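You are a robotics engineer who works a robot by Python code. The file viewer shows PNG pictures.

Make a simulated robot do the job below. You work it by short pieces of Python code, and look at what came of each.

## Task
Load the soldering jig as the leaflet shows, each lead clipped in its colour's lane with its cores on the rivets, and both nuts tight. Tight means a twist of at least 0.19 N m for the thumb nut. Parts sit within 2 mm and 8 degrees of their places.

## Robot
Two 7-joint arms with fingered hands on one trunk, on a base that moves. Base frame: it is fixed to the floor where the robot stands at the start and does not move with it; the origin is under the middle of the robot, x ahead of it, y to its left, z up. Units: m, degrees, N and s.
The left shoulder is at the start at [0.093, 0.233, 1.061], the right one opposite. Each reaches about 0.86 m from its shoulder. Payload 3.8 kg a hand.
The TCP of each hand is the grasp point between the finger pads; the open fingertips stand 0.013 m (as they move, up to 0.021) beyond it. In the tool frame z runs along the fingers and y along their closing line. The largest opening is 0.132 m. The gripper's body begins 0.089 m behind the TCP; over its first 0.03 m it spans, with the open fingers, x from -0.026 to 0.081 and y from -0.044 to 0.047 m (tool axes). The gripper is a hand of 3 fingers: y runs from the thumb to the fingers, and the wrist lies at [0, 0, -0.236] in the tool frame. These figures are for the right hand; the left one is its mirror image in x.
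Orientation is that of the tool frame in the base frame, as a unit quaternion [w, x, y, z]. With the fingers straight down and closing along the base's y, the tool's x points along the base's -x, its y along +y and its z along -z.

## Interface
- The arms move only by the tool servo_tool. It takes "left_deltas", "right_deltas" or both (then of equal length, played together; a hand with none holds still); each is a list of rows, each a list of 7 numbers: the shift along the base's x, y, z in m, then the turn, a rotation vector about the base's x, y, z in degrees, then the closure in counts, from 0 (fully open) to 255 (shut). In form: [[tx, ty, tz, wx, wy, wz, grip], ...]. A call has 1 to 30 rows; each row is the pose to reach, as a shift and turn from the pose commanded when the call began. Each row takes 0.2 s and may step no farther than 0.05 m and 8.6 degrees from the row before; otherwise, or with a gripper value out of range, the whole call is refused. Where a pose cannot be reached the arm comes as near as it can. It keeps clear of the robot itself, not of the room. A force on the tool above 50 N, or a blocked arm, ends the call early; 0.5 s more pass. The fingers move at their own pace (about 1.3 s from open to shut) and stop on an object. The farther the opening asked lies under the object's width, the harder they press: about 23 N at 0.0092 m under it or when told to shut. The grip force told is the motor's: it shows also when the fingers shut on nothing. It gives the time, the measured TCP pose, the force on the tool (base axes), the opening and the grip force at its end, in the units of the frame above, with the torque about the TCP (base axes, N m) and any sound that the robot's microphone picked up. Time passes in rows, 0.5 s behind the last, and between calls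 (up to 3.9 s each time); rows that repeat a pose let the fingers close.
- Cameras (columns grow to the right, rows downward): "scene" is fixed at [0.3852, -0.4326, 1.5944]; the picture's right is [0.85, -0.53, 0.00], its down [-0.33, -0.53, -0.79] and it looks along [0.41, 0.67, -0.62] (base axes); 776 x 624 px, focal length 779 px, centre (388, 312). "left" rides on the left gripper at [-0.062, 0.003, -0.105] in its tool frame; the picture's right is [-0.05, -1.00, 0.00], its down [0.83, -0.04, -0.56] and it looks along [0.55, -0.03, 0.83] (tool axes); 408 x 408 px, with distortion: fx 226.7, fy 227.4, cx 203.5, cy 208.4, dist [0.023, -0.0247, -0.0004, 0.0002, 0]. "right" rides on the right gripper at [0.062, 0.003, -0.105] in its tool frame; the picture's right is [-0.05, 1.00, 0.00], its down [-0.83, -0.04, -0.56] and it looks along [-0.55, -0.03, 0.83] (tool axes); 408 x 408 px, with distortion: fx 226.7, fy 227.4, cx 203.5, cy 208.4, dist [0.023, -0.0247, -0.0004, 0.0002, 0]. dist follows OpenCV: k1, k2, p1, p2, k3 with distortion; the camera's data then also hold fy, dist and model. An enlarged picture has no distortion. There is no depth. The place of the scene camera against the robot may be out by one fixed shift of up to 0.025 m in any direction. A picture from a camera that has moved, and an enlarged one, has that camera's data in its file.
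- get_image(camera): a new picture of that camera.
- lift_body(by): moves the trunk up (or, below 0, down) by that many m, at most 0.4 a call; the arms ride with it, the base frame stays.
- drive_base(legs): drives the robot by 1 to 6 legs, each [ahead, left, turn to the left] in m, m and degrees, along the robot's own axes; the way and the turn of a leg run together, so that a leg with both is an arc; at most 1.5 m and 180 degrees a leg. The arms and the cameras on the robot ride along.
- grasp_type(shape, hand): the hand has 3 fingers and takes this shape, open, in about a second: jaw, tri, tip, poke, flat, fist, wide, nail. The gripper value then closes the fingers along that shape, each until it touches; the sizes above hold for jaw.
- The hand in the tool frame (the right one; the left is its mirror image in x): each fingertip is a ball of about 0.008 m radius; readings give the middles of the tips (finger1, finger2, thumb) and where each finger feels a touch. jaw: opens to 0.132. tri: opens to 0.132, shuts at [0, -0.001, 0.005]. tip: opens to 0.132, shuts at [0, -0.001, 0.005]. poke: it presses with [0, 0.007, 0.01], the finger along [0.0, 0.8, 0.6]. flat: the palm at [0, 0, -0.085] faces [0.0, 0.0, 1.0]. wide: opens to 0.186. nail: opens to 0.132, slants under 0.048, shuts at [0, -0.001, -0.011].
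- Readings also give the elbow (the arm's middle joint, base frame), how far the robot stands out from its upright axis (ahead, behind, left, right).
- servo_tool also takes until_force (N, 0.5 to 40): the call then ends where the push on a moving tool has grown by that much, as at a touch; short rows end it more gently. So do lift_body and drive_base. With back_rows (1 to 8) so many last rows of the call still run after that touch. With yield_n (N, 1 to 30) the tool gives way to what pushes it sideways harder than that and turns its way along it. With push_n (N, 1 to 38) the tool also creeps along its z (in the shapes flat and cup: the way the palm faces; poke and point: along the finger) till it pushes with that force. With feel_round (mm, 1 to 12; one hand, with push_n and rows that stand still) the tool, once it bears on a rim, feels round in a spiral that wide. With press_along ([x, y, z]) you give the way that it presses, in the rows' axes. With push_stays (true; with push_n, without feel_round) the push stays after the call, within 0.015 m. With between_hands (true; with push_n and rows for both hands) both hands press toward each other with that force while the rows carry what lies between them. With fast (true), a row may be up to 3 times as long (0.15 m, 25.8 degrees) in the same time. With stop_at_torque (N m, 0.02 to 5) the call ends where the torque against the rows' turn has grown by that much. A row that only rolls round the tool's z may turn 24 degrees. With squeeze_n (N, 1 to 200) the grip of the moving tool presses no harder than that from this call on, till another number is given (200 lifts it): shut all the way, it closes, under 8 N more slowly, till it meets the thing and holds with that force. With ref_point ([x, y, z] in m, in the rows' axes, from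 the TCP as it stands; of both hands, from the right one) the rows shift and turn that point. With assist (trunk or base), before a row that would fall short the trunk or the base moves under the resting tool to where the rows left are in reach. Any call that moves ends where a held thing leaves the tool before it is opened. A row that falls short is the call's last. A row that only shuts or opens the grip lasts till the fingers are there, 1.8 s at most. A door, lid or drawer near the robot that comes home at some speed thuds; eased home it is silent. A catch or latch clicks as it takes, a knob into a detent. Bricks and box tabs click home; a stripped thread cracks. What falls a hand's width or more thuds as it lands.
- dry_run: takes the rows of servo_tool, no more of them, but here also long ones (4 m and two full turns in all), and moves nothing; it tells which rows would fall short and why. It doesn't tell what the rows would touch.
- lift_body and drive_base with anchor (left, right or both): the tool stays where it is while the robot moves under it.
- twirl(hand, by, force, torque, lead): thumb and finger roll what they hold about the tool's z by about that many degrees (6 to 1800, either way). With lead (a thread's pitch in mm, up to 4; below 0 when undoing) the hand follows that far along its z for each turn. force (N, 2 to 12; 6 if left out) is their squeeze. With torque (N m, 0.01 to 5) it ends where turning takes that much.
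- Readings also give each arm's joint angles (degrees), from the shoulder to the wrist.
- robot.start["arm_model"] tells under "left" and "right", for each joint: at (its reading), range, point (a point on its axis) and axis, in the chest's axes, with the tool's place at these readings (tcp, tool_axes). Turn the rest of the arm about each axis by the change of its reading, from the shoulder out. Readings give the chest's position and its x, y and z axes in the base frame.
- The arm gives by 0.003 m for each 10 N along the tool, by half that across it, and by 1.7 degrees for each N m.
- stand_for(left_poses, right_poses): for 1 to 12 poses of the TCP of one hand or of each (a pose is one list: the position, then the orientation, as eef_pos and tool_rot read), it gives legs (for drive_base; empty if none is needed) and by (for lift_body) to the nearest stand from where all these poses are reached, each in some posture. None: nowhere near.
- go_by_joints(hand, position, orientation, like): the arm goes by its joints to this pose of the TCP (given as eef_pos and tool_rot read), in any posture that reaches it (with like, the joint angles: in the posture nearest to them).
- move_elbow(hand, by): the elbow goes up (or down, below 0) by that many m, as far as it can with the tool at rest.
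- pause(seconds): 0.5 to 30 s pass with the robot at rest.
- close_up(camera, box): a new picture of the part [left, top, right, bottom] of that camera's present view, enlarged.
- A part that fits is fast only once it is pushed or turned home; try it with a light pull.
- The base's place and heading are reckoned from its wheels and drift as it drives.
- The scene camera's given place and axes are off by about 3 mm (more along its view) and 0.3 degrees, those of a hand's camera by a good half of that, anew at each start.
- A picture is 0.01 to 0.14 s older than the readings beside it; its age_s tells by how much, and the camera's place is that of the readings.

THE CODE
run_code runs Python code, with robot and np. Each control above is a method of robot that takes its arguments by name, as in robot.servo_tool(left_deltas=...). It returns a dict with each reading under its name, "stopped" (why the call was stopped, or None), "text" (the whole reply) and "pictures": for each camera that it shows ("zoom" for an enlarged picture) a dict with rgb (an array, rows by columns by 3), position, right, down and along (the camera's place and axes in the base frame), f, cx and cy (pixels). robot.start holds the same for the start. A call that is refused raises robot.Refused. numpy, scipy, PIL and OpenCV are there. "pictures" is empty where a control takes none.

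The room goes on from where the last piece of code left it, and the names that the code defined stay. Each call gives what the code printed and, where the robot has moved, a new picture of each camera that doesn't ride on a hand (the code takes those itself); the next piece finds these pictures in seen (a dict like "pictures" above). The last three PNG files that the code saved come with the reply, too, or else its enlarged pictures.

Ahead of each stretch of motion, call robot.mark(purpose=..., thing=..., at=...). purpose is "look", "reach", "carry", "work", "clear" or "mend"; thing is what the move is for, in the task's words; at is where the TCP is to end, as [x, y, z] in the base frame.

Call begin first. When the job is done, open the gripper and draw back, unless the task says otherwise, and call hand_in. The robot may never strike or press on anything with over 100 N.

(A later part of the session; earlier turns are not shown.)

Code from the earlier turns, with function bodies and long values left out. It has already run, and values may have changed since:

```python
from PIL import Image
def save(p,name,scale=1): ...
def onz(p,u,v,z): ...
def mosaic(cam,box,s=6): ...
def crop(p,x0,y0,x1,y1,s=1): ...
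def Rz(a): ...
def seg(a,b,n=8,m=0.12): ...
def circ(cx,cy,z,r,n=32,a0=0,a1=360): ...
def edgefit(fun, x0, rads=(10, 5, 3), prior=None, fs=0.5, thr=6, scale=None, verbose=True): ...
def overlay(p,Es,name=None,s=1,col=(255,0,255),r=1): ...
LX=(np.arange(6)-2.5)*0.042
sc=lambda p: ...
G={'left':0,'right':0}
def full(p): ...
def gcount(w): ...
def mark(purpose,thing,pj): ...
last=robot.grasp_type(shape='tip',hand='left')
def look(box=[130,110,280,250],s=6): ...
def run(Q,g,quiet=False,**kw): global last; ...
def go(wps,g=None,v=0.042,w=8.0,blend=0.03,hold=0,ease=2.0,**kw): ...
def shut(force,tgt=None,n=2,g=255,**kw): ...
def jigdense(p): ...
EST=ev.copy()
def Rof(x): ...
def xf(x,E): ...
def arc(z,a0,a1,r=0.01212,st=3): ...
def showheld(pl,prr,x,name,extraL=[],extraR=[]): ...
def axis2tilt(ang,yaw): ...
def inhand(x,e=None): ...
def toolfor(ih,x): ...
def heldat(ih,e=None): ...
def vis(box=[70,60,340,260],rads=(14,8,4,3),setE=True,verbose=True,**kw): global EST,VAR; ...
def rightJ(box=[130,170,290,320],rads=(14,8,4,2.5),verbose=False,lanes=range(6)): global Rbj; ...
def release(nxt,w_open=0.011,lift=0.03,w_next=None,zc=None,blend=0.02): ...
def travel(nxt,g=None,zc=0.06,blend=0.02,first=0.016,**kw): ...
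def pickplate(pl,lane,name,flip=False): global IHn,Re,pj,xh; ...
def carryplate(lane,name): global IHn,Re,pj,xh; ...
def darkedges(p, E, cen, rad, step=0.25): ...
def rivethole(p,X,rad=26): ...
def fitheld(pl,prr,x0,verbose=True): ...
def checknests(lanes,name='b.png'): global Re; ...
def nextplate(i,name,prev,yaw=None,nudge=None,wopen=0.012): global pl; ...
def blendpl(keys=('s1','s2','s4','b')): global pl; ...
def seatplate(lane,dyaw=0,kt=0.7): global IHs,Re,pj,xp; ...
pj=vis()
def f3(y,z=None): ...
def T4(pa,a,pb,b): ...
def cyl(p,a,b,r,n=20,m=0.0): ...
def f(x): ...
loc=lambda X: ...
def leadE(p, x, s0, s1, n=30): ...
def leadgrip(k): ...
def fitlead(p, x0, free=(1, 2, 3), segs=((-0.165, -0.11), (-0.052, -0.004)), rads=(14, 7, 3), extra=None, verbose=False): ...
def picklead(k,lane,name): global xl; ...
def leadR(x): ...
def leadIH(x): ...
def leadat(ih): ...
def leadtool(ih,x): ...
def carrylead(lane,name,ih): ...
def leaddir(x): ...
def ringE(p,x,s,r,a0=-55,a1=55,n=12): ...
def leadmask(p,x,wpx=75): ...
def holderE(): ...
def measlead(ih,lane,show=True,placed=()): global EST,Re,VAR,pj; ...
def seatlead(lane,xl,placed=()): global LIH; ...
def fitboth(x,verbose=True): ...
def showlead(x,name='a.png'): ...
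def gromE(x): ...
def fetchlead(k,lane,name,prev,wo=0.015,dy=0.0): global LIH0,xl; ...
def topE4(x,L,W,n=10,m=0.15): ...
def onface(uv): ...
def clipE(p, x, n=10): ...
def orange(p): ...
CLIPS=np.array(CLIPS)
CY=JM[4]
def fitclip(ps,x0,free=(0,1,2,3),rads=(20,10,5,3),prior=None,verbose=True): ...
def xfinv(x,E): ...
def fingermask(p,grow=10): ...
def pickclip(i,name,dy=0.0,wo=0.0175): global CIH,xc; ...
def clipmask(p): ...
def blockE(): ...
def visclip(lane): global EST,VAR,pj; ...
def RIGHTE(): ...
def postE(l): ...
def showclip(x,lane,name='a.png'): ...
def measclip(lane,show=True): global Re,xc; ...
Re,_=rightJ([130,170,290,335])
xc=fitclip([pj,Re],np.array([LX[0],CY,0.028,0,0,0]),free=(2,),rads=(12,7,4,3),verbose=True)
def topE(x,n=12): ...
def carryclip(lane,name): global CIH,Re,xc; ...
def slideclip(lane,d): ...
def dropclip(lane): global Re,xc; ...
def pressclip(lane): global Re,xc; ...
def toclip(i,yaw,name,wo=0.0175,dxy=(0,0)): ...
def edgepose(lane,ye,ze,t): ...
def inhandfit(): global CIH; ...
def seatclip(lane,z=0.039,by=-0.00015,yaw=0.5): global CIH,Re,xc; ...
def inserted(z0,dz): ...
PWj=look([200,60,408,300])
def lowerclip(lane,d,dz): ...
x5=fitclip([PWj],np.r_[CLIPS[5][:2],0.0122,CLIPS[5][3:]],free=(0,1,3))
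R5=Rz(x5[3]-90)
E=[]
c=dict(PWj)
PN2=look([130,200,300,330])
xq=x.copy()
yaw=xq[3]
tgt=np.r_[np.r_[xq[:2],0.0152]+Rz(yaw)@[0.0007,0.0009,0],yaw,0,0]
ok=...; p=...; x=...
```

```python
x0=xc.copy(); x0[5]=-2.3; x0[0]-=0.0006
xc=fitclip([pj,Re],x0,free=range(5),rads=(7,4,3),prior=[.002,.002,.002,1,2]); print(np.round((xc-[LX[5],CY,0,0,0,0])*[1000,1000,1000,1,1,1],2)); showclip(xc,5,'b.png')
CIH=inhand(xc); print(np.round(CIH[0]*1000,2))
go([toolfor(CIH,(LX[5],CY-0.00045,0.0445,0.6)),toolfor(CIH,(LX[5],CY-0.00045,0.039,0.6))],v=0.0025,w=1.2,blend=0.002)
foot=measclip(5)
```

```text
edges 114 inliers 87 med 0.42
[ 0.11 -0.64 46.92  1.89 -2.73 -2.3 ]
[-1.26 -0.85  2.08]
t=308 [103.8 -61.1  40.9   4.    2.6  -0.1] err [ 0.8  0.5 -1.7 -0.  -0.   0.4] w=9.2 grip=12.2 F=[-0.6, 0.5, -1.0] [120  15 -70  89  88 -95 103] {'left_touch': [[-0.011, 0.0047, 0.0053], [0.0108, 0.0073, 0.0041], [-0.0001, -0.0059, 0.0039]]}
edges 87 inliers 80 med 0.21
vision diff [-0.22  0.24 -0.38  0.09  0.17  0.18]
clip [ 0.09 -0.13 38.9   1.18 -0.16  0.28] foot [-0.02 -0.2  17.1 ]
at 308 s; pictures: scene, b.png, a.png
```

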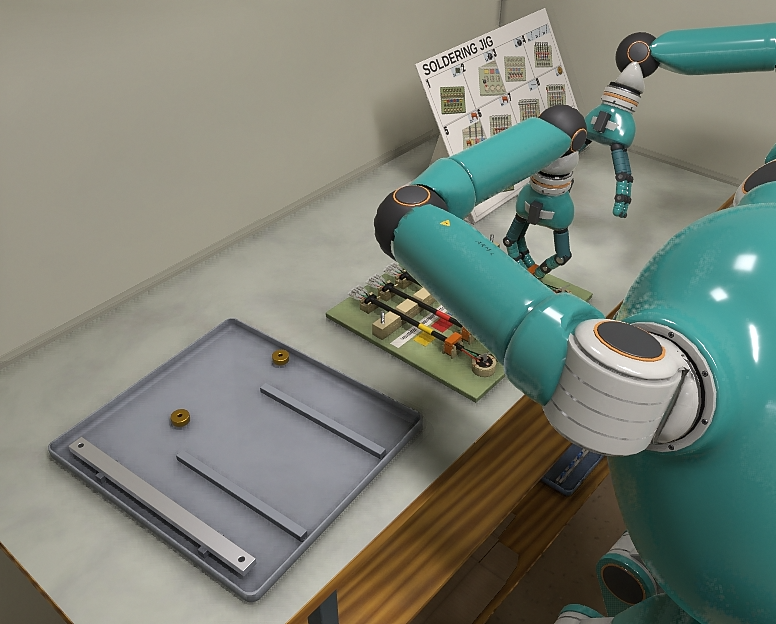

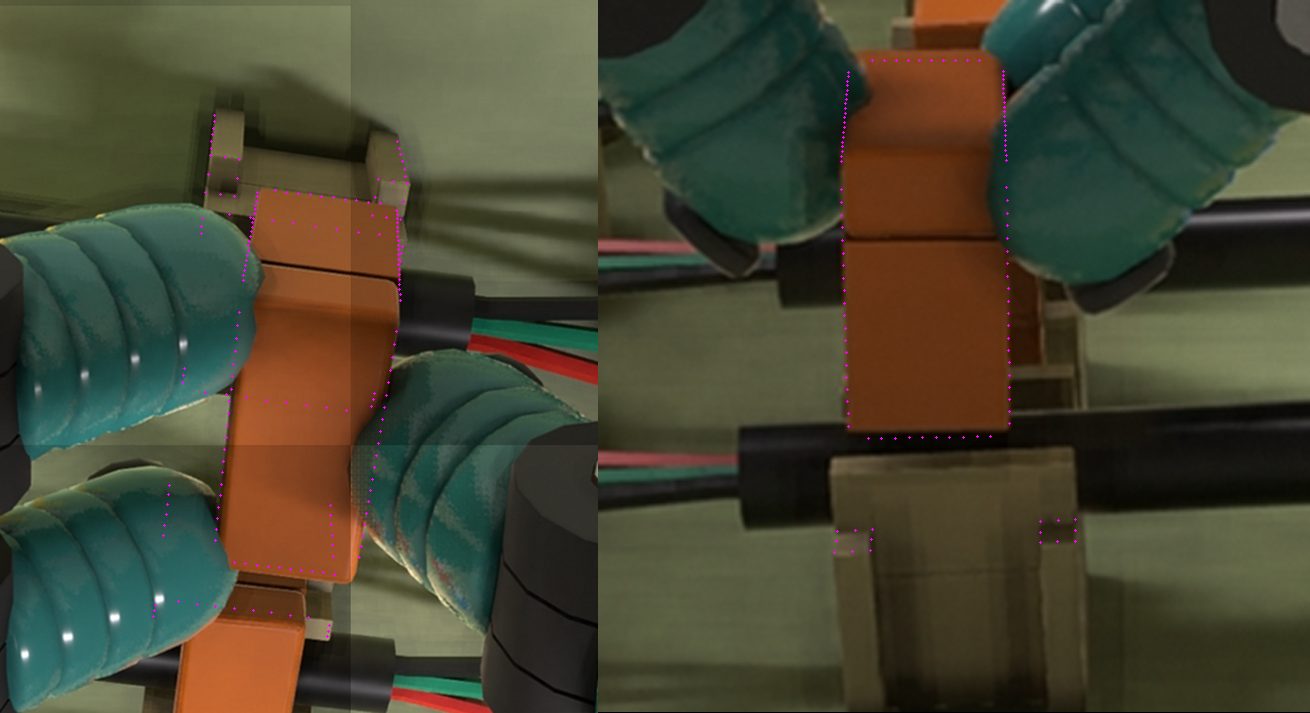

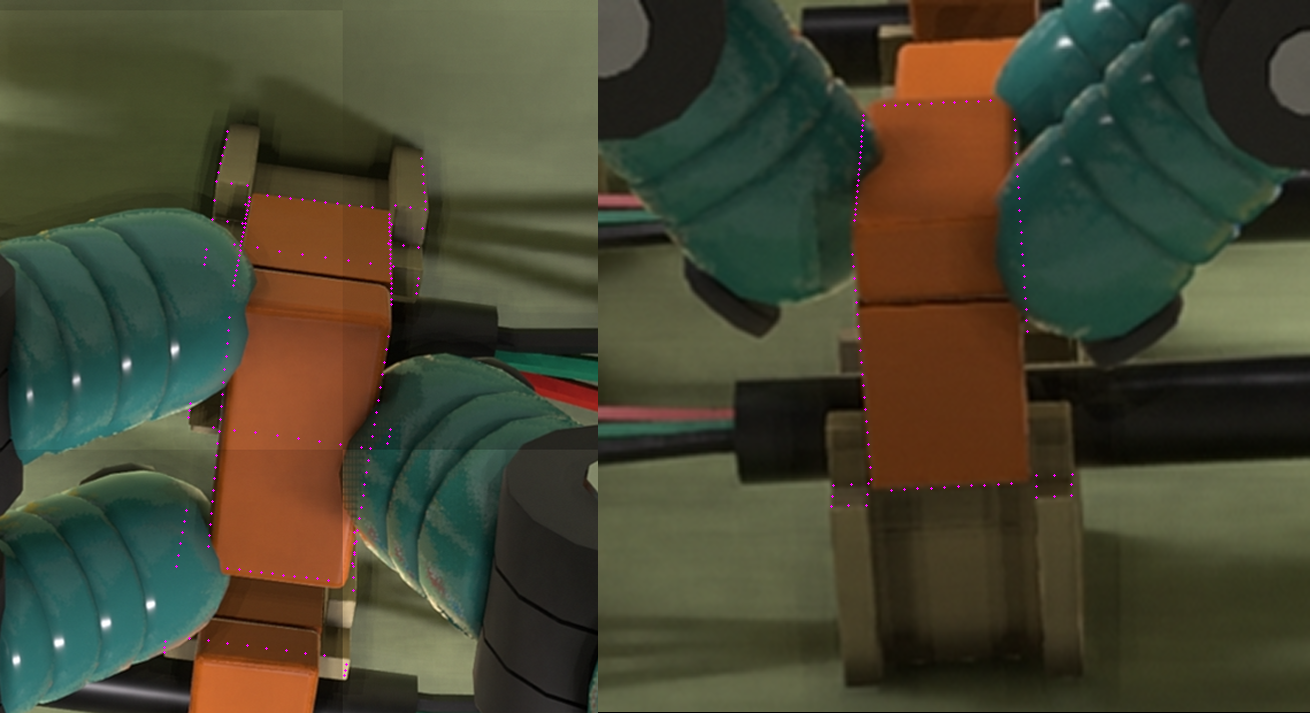

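```python
z0=EST[2]; foot=lowerclip(5,np.array([0,0,0,-0.3,0,0]),-0.0038)
if inserted(z0,-0.0038) and last['left_force'][2]<2:
    if dropclip(5): pressclip(5)
```

```text
t=309 [103.6 -60.9  36.8   3.7   2.7   0.1] err [-0.1 -0.5  1.1 -0.3 -0.2  0. ] w=9.3 grip=11.8 F=[-0.2, 0.6, 2.8] [119  15 -70  89  88 -95 103] {'left_touch': [[-0.0106, 0.005, 0.0055], [0.0107, 0.0063, 0.0047], [0.0005, -0.0061, 0.0038]]}
edges 92 inliers 84 med 0.19
vision diff [-0.18 -0.48  1.62 -0.09  0.1  -0.05]
clip [-0.18 -0.44 37.24  0.52 -1.9   0.26] foot [-0.28 -1.17 15.45]
inserted False 1.75 [-0.2, 0.6, 2.8]
at 309 s; pictures: scene, a.png
```

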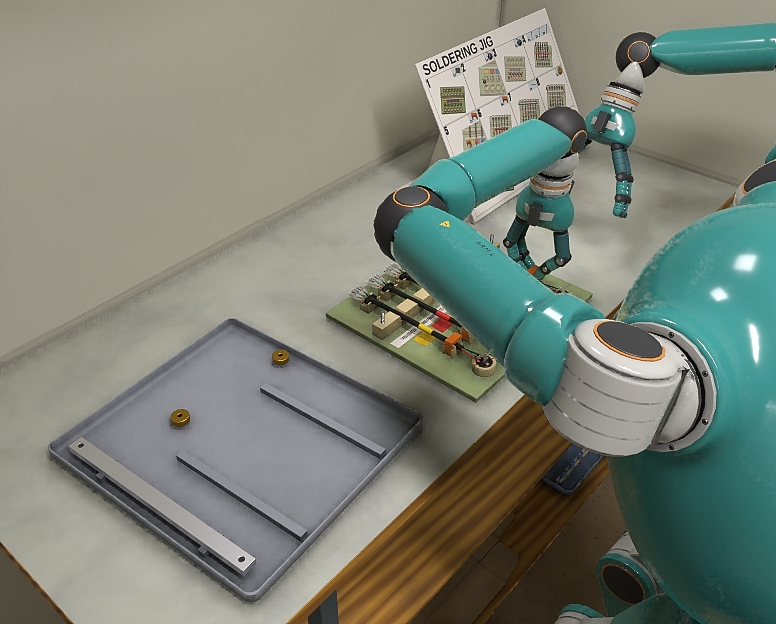

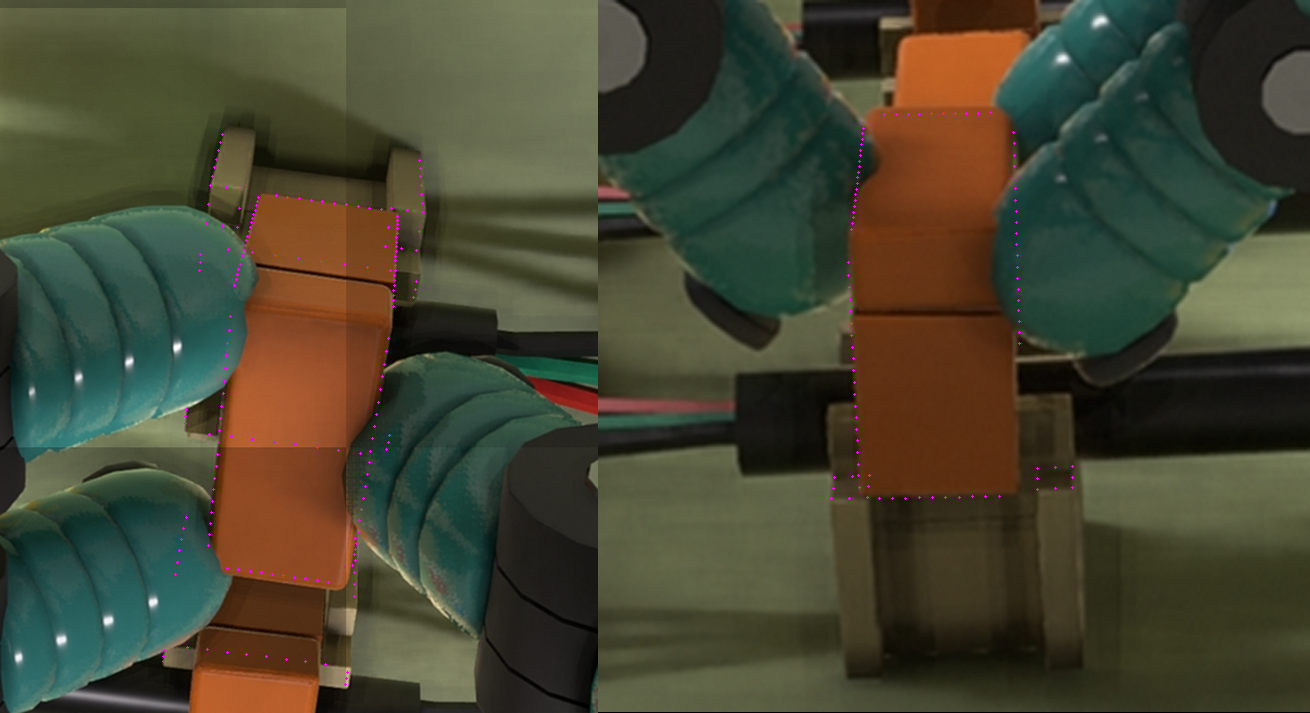

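```python
mark('mend','clip 6',EST+[0,0.0005,0.0007,0,0,0])
run([EST+[0,dy,dz,0,0,0] for dy,dz in [(0.0001,0.0012),(0.0004,0.0022),(0.0006,0.0025)]],G['left']); foot=measclip(5)
```

```text
t=310 [103.3 -60.9  40.7   3.6   2.8   0.1] err [-1.1 -0.6 -2.3 -0.2 -0.2  0.1] w=8.4 grip=11.8 F=[0.5, 0.2, 1.4] [119  15 -70  89  88 -95 103] {'left_touch': [[-0.0115, 0.005, 0.0043], [0.011, 0.007, 0.0039], [0.0004, -0.0062, 0.004]]}
edges 90 inliers 83 med 0.16
vision diff [-0.09 -0.32 -1.42  0.01 -0.   -0.  ]
clip [-0.15 -0.5  37.57  0.83 -0.91  0.28] foot [-0.26 -0.85 15.78]
at 310 s; pictures: scene, a.png
```

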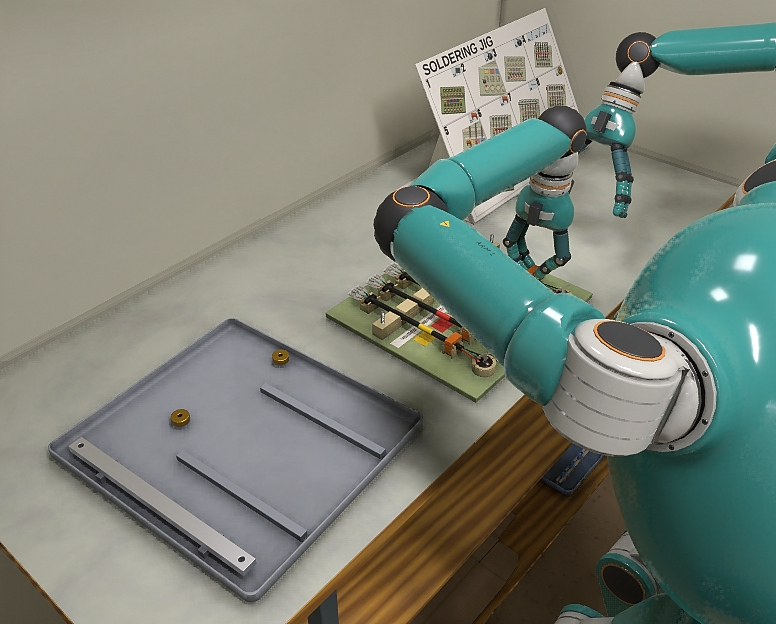

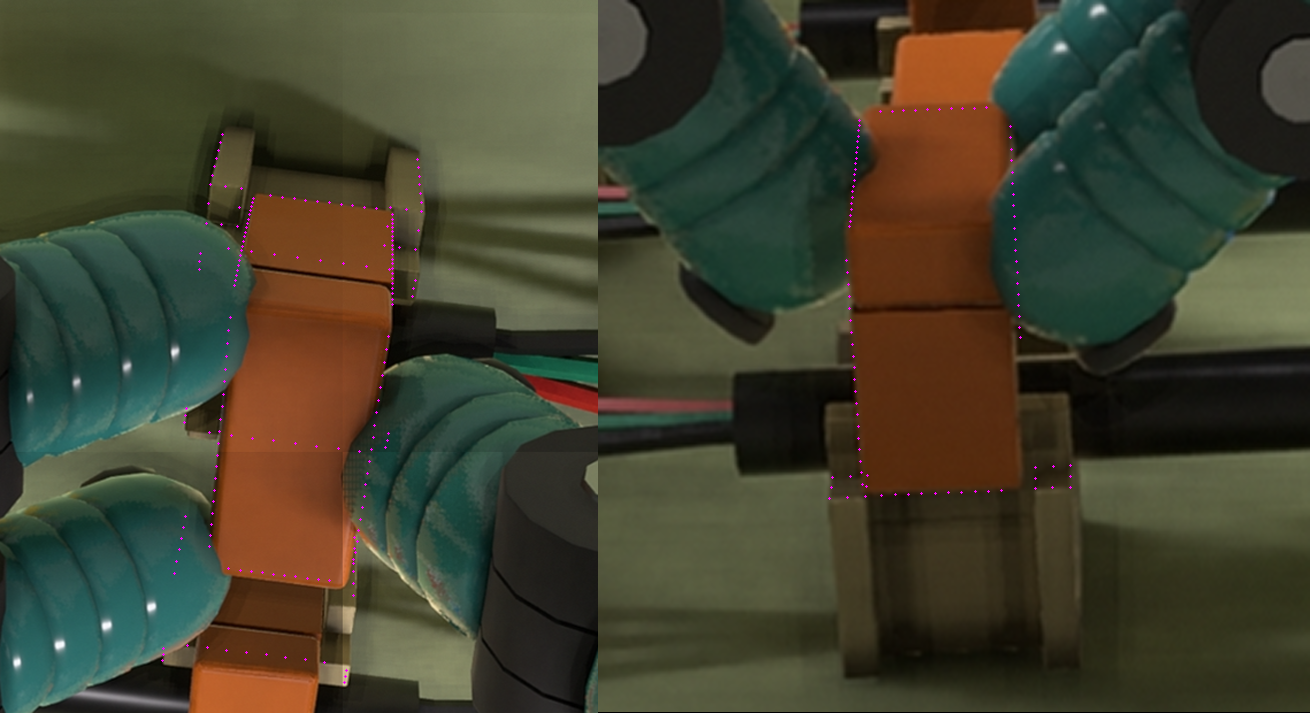

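```python
mark('mend','clip 6',EST+[0,0.0004,-0.0025,0,0.7,0]); z0=EST[2]
run([EST+[0,dy,dz,0,dt,0] for dy,dz,dt in [(0.0003,0.0001,0.4),(0.0004,0,0.7),(0.00045,-0.0005,0.7),(0.0005,-0.0012,0.7),(0.0005,-0.002,0.7),(0.0005,-0.0027,0.7)]],G['left']); foot=measclip(5)
if inserted(z0,-0.0027) and last['left_force'][2]<2:
    if dropclip(5): pressclip(5)
```

```text
t=311 [103.2 -60.7  36.8   3.5   3.4   0.1] err [-0.1 -0.6  2.3 -0.1 -0.1  0. ] w=8.4 grip=11.9 F=[-0.6, -1.6, 2.8] [119  15 -70  89  87 -95 103] {'left_touch': [[-0.0109, 0.0047, 0.0056], [0.0108, 0.0056, 0.0044], [0.0005, -0.0061, 0.0034]]}
edges 94 inliers 85 med 0.22
vision diff [-0.02 -0.14  1.41  0.08  0.05 -0.05]
clip [ 0.04 -0.39 37.19  1.69  1.61  0.23] foot [-0.05  0.22 15.4 ]
inserted False 1.68 [-0.6, -1.6, 2.8]
at 311 s; pictures: scene, a.png
```

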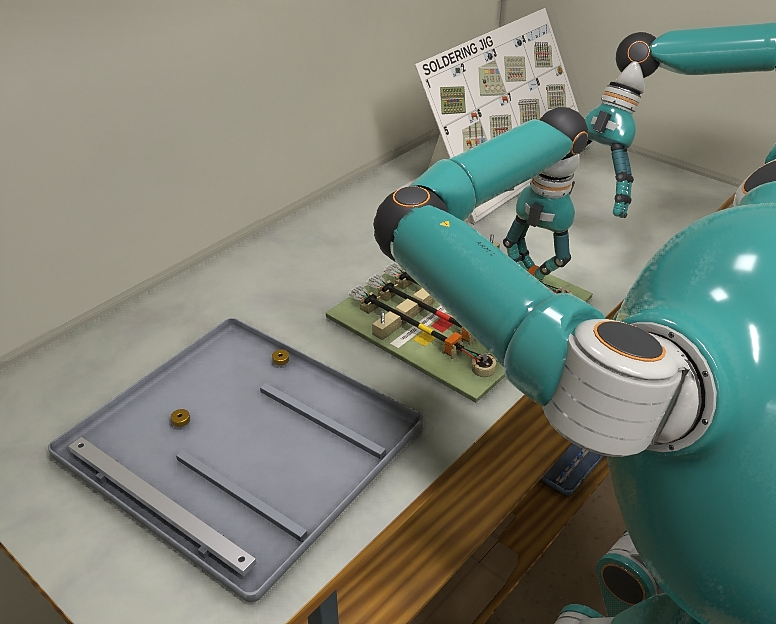

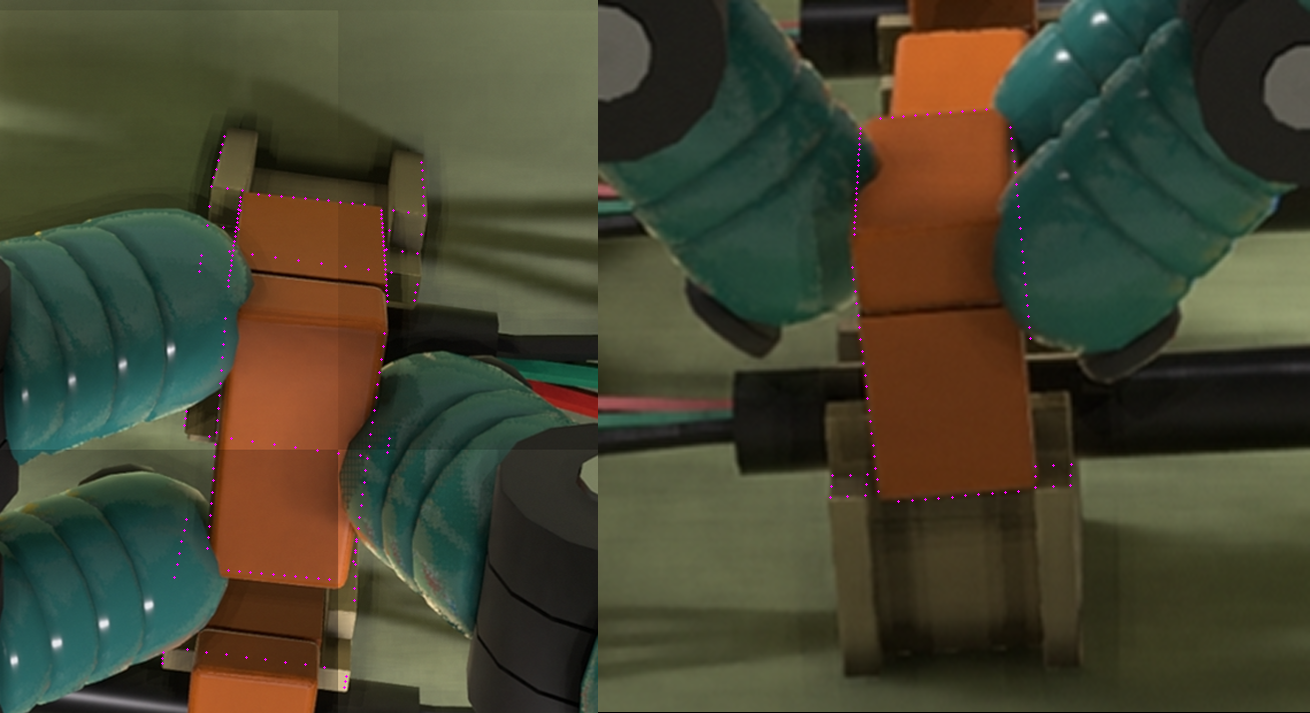

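```python
mark('mend','clip 6',EST+[0,-0.0002,-0.0019,-1,0,0]); z0=EST[2]
run([EST+[0,dy,dz,dw,0,0] for dy,dz,dw in [(-0.0001,0.001,-0.4),(-0.0002,0.0016,-1.1),(-0.0003,0.0012,-1.6),(-0.0003,0.0005,-1.4),(-0.0002,-0.0003,-1.0)]],G['left']); foot=measclip(5)
if inserted(z0-0.00168,-0.0003) and last['left_force'][2]<2:
    if dropclip(5): pressclip(5)
```

```text
t=312 [103.2 -61.   37.7   2.6   3.4  -0. ] err [ 0.1  0.7 -1.9 -0.2 -0.2 -0.2] w=8.3 grip=12.3 F=[-0.3, -1.2, -0.2] [119  15 -71  90  87 -95 102] {'left_touch': [[-0.011, 0.0051, 0.0046], [0.0108, 0.0056, 0.0039], [-0.0001, -0.0058, 0.004]]}
edges 86 inliers 80 med 0.16
vision diff [ 0.19  0.41 -1.16  0.02 -0.   -0.04]
clip [-0.14 -0.14 34.74  0.58  0.25  0.19] foot [-0.21 -0.05 12.94]
inserted True 0.3 [-0.3, -1.2, -0.2]
t=314 [104.9 -61.8  45.4  -0.    0.    0. ] err [-1.   0.6 -0.5 -0.   0.   0.2] w=15.8 grip=0.1 F=[-0.3, -0.5, -0.2] [120  15 -70  87  91 -95  98] {}
edges 108 inliers 89 med 0.27
vision diff [-0.41  0.63 -0.49  0.06  0.14 -0.02]
edges 76 inliers 45 med 0.75
[ 0.    0.29 28.89 -0.57  0.    0.  ]
heard snap [-1.3, -0.7, 11.1] False
edges 99 inliers 86 med 0.24
vision diff [ 0.33 -0.79  0.75  0.1   0.08 -0.12]
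[105.7 -61.9  40.6]
at 316 s; pictures: scene, a.png, b.png
```

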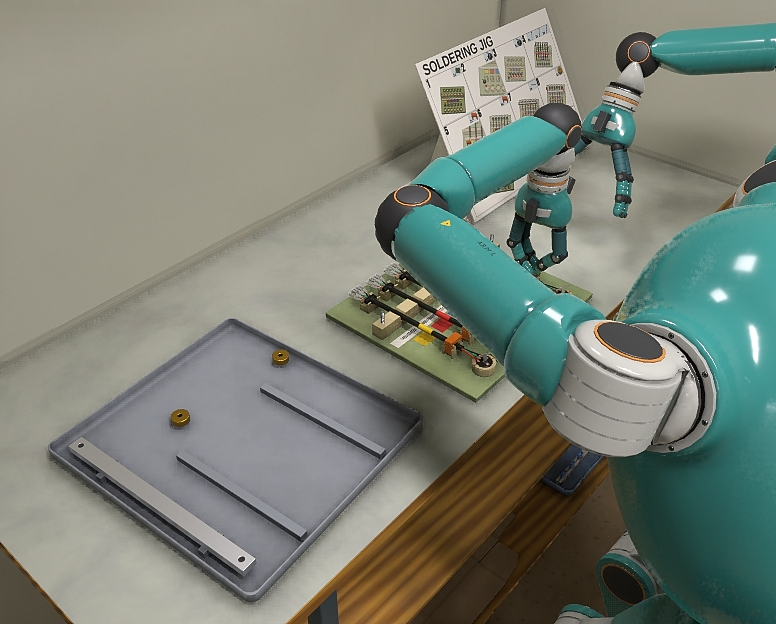

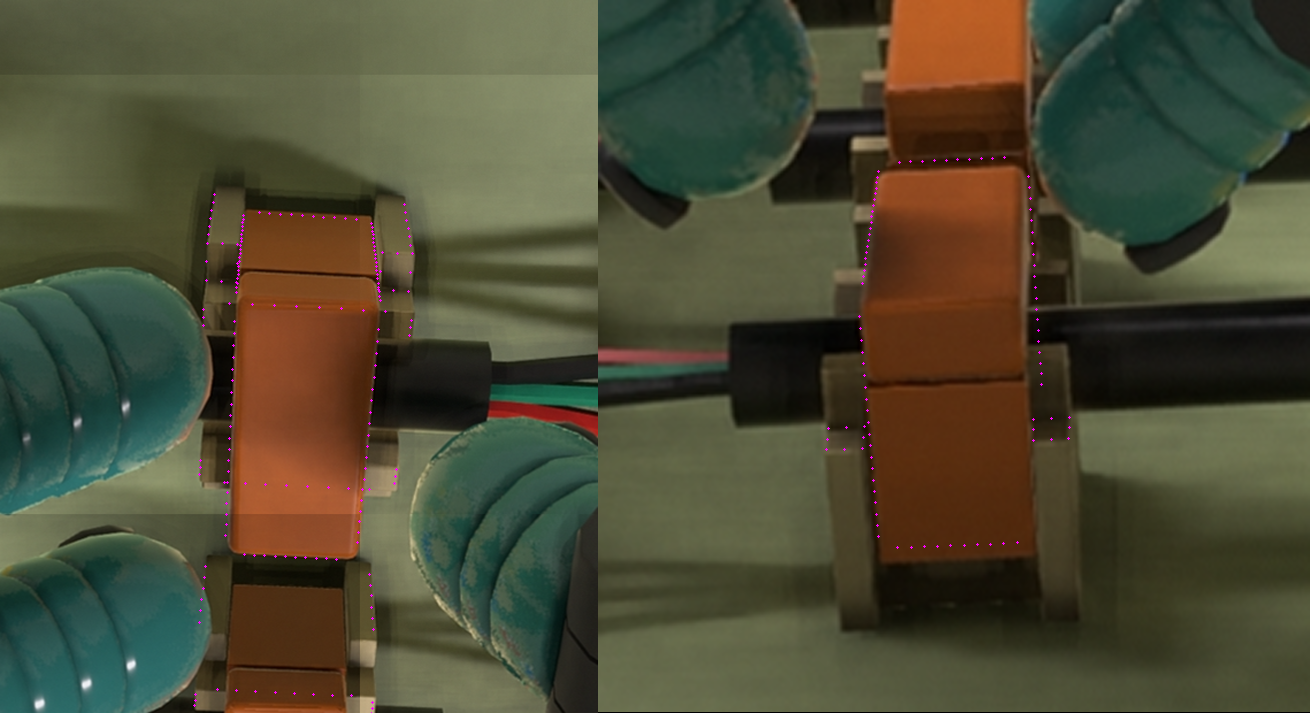

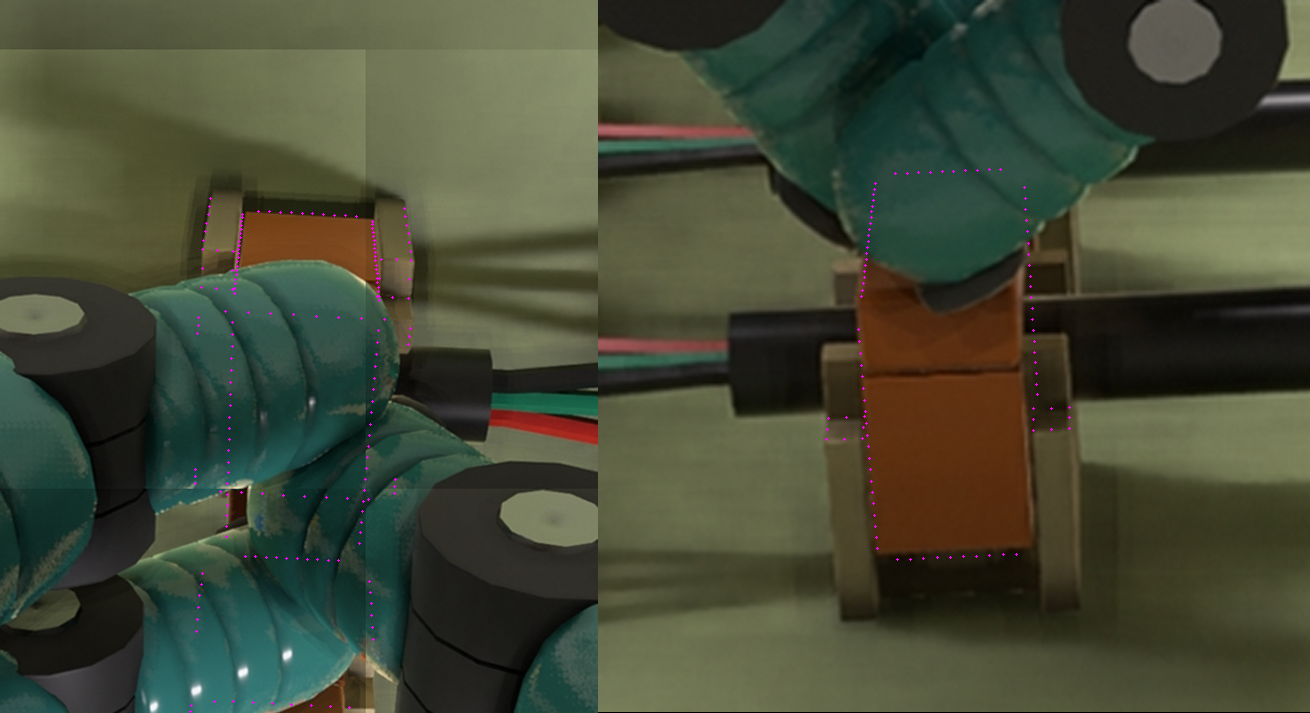

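```python
Mb=sc(mosaic('scene',[50,425,270,590],6)); save(Mb,'a.png')
Rw=mosaic('right',[0,100,300,408],3); Image.fromarray(Rw['rgb']).rotate(180).save('b.png')
```

```text
at 316 s; pictures: a.png, b.png
```

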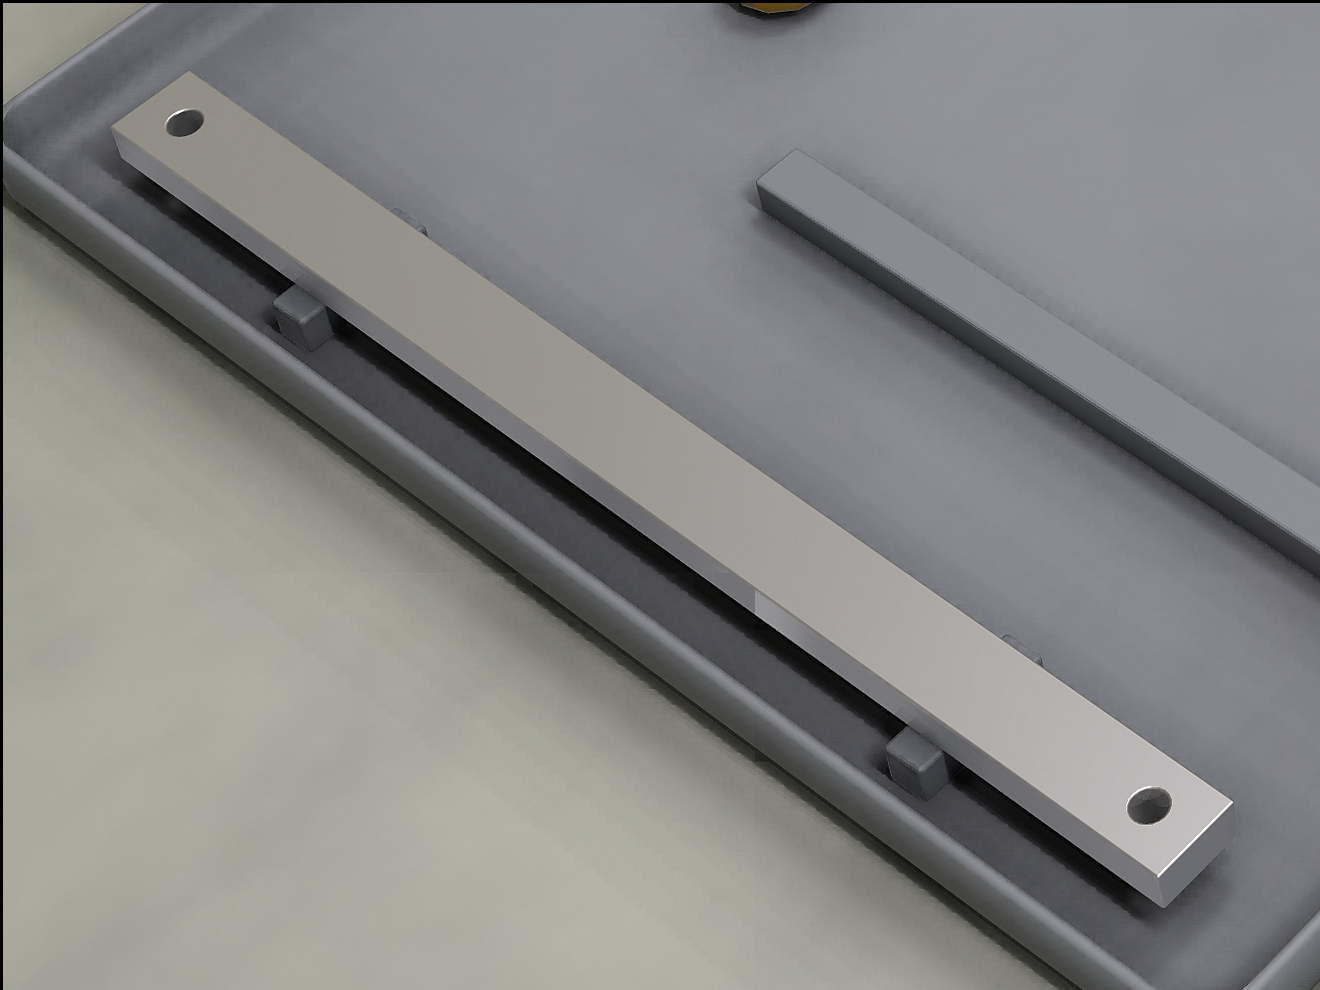

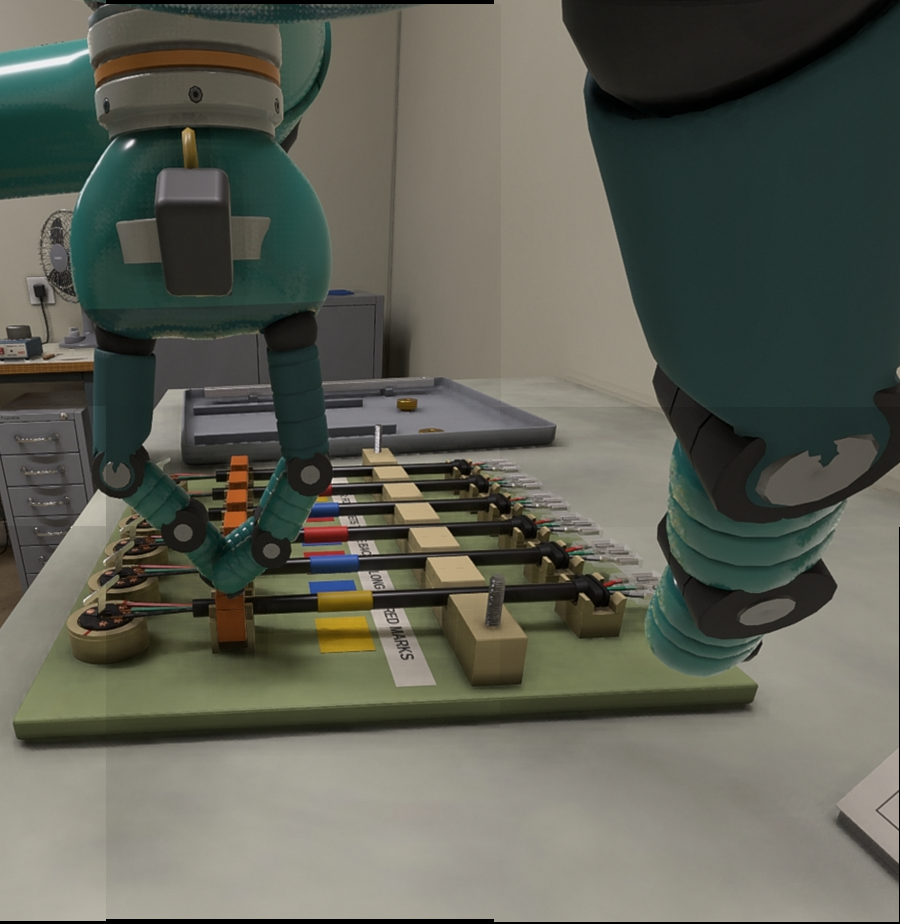

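```python
def barE(x,L,W,H,S,r,p=None,n=30):
    # x: middle of the top face, yaw along its length
    x=full(x); E=[seg((-L/2,s*W/2,0),(L/2,s*W/2,0),n,0.02) for s in (-1,1)]+[seg((s*L/2,-W/2,0),(s*L/2,W/2,0),10,0.1) for s in (-1,1)]+[circ(s*S/2,0,0,r,20) for s in (-1,1)]
    if p is not None:
        c=Rof(x).T@(np.array(p['position'])-x[:3])
        if abs(c[1])>W/2+0.01: E.append(seg((-L/2,np.sign(c[1])*W/2,-H),(L/2,np.sign(c[1])*W/2,-H),n,0.02))
        if abs(c[0])>L/2+0.01: E.append(seg((np.sign(c[0])*L/2,-W/2,-H),(np.sign(c[0])*L/2,W/2,-H),10,0.1))
    return xf(x,np.vstack(E))
for z in (0.008,0.010): 
    P=np.array([onz(Mb,*uv,z) for uv in [(188,71),(112,126),(1160,877),(1234,801),(184,122),(1149,805)]]); print(np.round(P*1000,1)[:,:2].tolist(),np.linalg.norm(P[4]-P[5]),np.linalg.norm(P[0]-P[1]),np.linalg.norm(P[2]-P[3]),np.linalg.norm(P[0]-P[3]))
d=P[4]-P[5]; y0=np.array([*(P[4]+P[5])[:2]/2,0.010,np.degrees(np.arctan2(d[1],d[0])),0.300,0.022,0.008,0.0042])
f=lambda y:[(Mb,barE(np.r_[y[:4],0,0],y[4],y[5],y[6],0.280,y[7],Mb))]
y=edgefit(f,y0,(8,5,3),scale=np.array([1e-3]*3+[0.3]+[1e-3]*4)); print(np.round(y*[1000,1000,1000,1,1000,1000,1000,1000],2))
BAR=y.copy(); xb=np.r_[y[:4],0,0]
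W_=[xf(xb,seg((-0.15,d,z),(0.15,d,z),60,0)) for d,z in [(0.0,0)]]
for uv in [(100,207),(600,570),(1000,862),(1150,972)]:
    q=onz(Mb,*uv,0.0065); print(np.round(Rof(xb).T@(q-xb[:3])*1000,1))
overlay(Mb,[f(y)[0][1]],'a.png',r=1)
```

```text
[[-555.5, 190.5], [-574.6, 188.8], [-548.2, -114.3], [-528.9, -112.4], [-564.1, 178.4], [-539.7, -101.4]] 0.28082312650772284 0.019146716678664837 0.01940236670038436 0.30415203504746574
[[-556.2, 188.5], [-575.3, 186.8], [-549.0, -115.5], [-529.7, -113.6], [-564.7, 176.4], [-540.5, -102.6]] 0.28006637207783164 0.01909512063369282 0.019350081736772218 0.30333241451711646
edges 158 inliers 144 med 0.12
[-552.53   36.88    9.78   94.97  303.46   19.21   10.53    3.81]
[137.8  23.5  -3.3]
[-16.4  23.1  -3.3]
[-124.6   23.1   -3.3]
[-162.3   23.1   -3.3]
at 316 s; pictures: a.png
```

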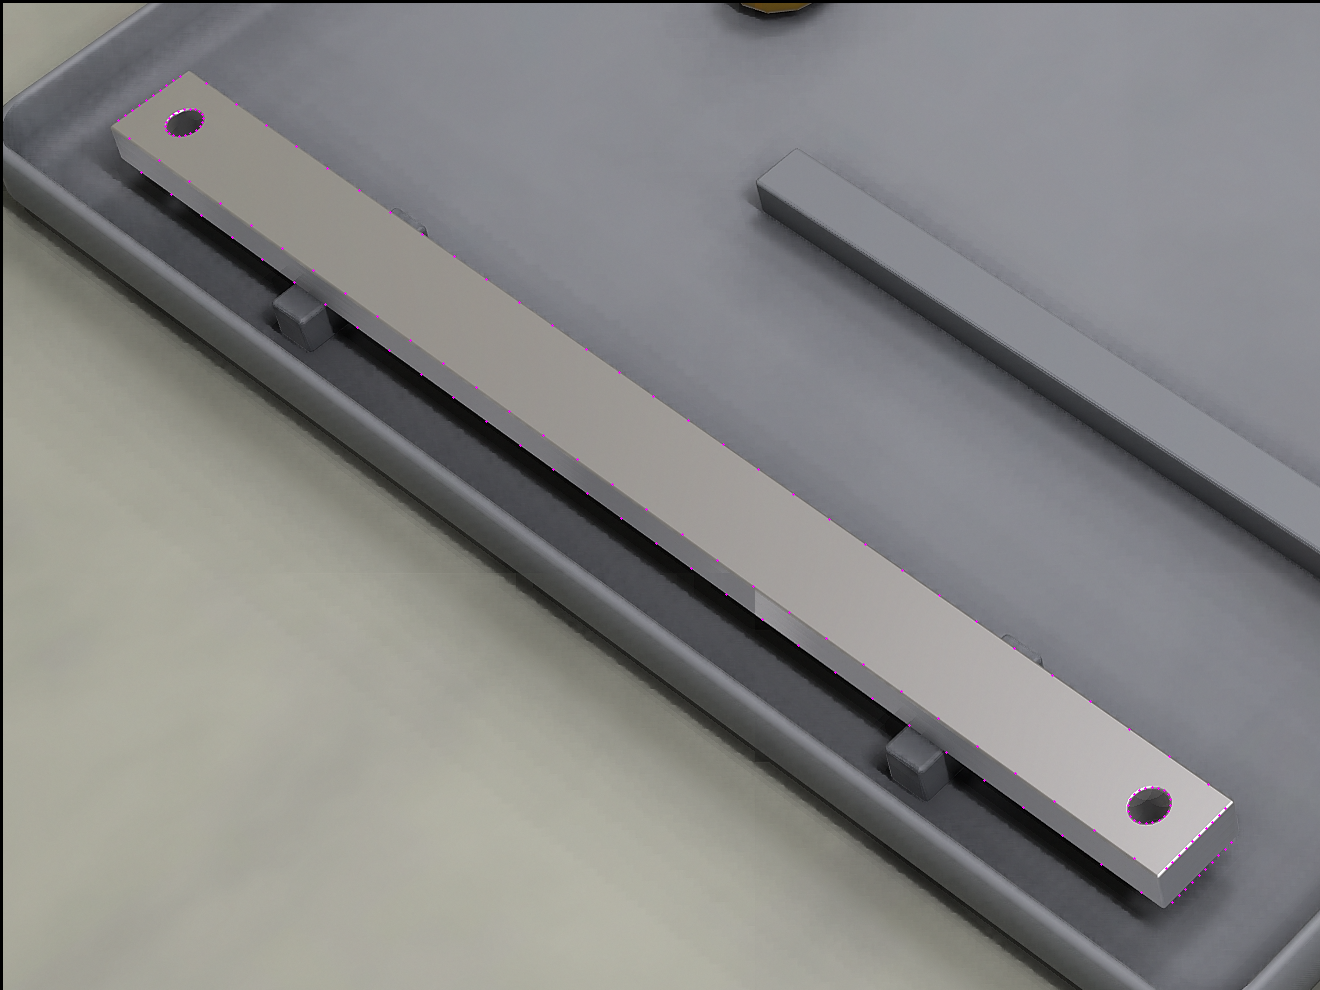

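```python
c=crop(Mb,450,380,750,680,3.5); c['rgb']=np.clip(c['rgb'].astype(float)*1.6,0,255).astype(np.uint8)
overlay(c,[xf(xb,seg((-0.05,d,z),(0.05,d,z),80,0)) for d,z in [(0.020,-0.0033),(0.025,-0.0033),(0.030,-0.0033),(0.035,-0.0033)]],'a.png',r=1)
print(np.round(Rof(xb).T@(np.array(Mb['position'])-xb[:3]),3))
Rz_=mosaic('right',[150,250,250,300],6); Image.fromarray(Rz_['rgb']).rotate(180).resize((1200,600),Image.BICUBIC).save('b.png')
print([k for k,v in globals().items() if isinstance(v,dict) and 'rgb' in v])
```

```text
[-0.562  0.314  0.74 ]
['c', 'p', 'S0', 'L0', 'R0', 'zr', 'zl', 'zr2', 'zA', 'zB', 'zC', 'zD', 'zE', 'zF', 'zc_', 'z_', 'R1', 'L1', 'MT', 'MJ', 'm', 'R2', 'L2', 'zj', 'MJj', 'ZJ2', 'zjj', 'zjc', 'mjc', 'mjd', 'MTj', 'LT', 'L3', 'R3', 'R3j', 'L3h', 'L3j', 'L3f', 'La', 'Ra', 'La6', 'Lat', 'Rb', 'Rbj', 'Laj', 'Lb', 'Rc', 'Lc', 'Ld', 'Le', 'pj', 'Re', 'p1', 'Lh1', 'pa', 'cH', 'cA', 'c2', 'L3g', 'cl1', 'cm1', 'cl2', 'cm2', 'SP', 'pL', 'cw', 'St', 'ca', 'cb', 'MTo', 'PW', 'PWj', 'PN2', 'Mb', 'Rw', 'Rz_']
at 316 s; pictures: a.png, b.png
```

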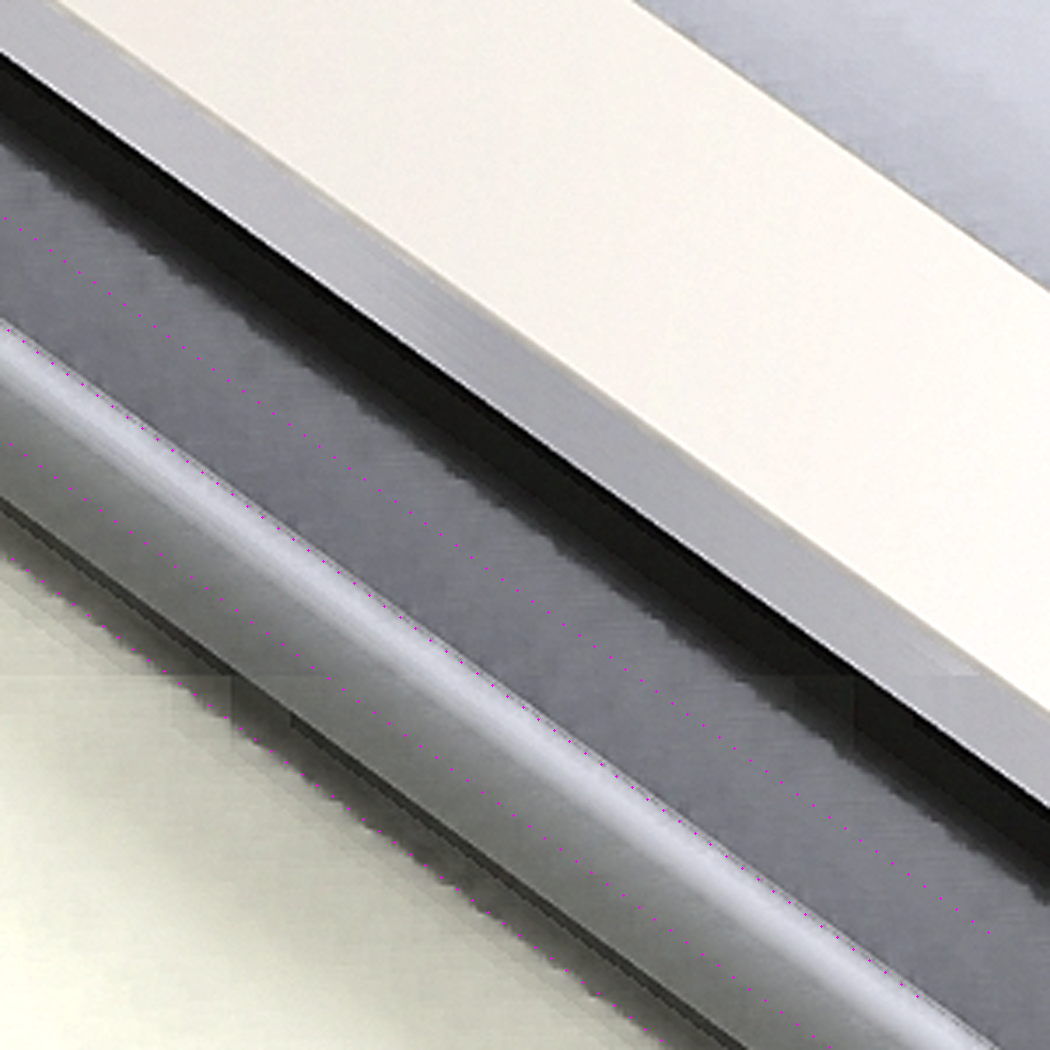

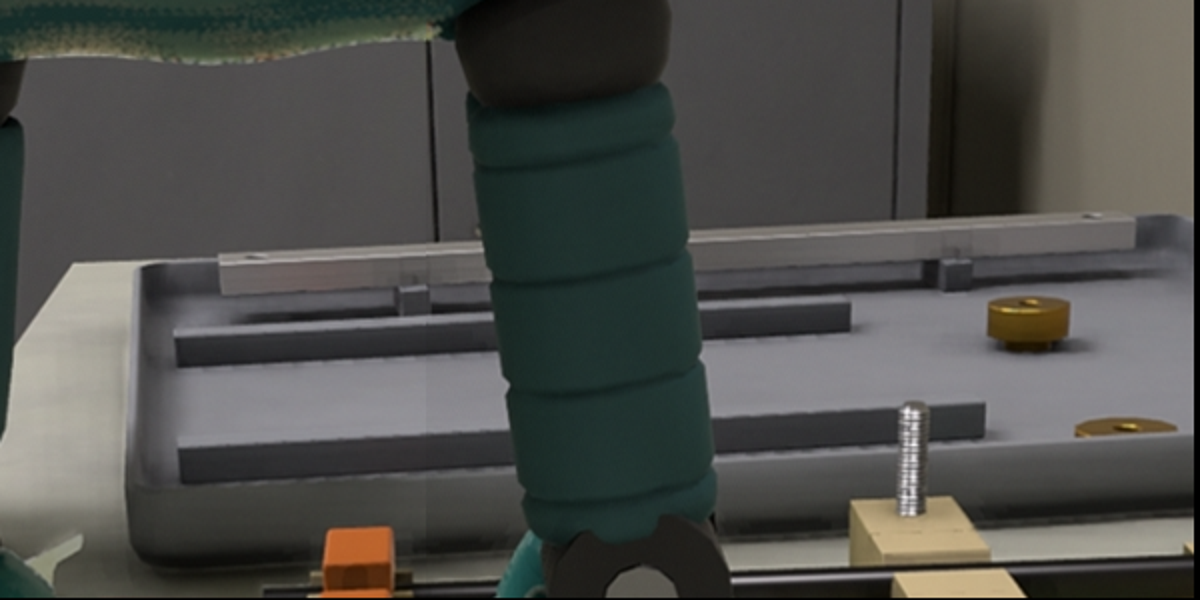

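```python
if not last['stopped']: EST[2]=0.0352
yb=xb[3]; hov=np.r_[np.r_[xb[:2],0.036]+Rz(yb)@[0,-0.002,0],yb,0,0]; mark('reach','bar',hov)
travel(hov,g=lambda Q:[255,255]+[gcount(0.023)]*(len(Q)-2),zc=0.07)
PB=look([100,0,310,408]); overlay(PB,[barE(xb,*BAR[4:7],0.28,BAR[7],PB,n=120)],'a.png',r=1)
```

```text
t=321 [-550.4   36.8   35.9   95.    -0.    -0.6] err [ 0.2 -0.3 -0.1  0.  -0.  -0.6] w=23.0 grip=0.1 F=[0.2, -0.1, 0.2] [ 91 101 -67  89 103 -84 106] {}
at 321 s; pictures: scene
```

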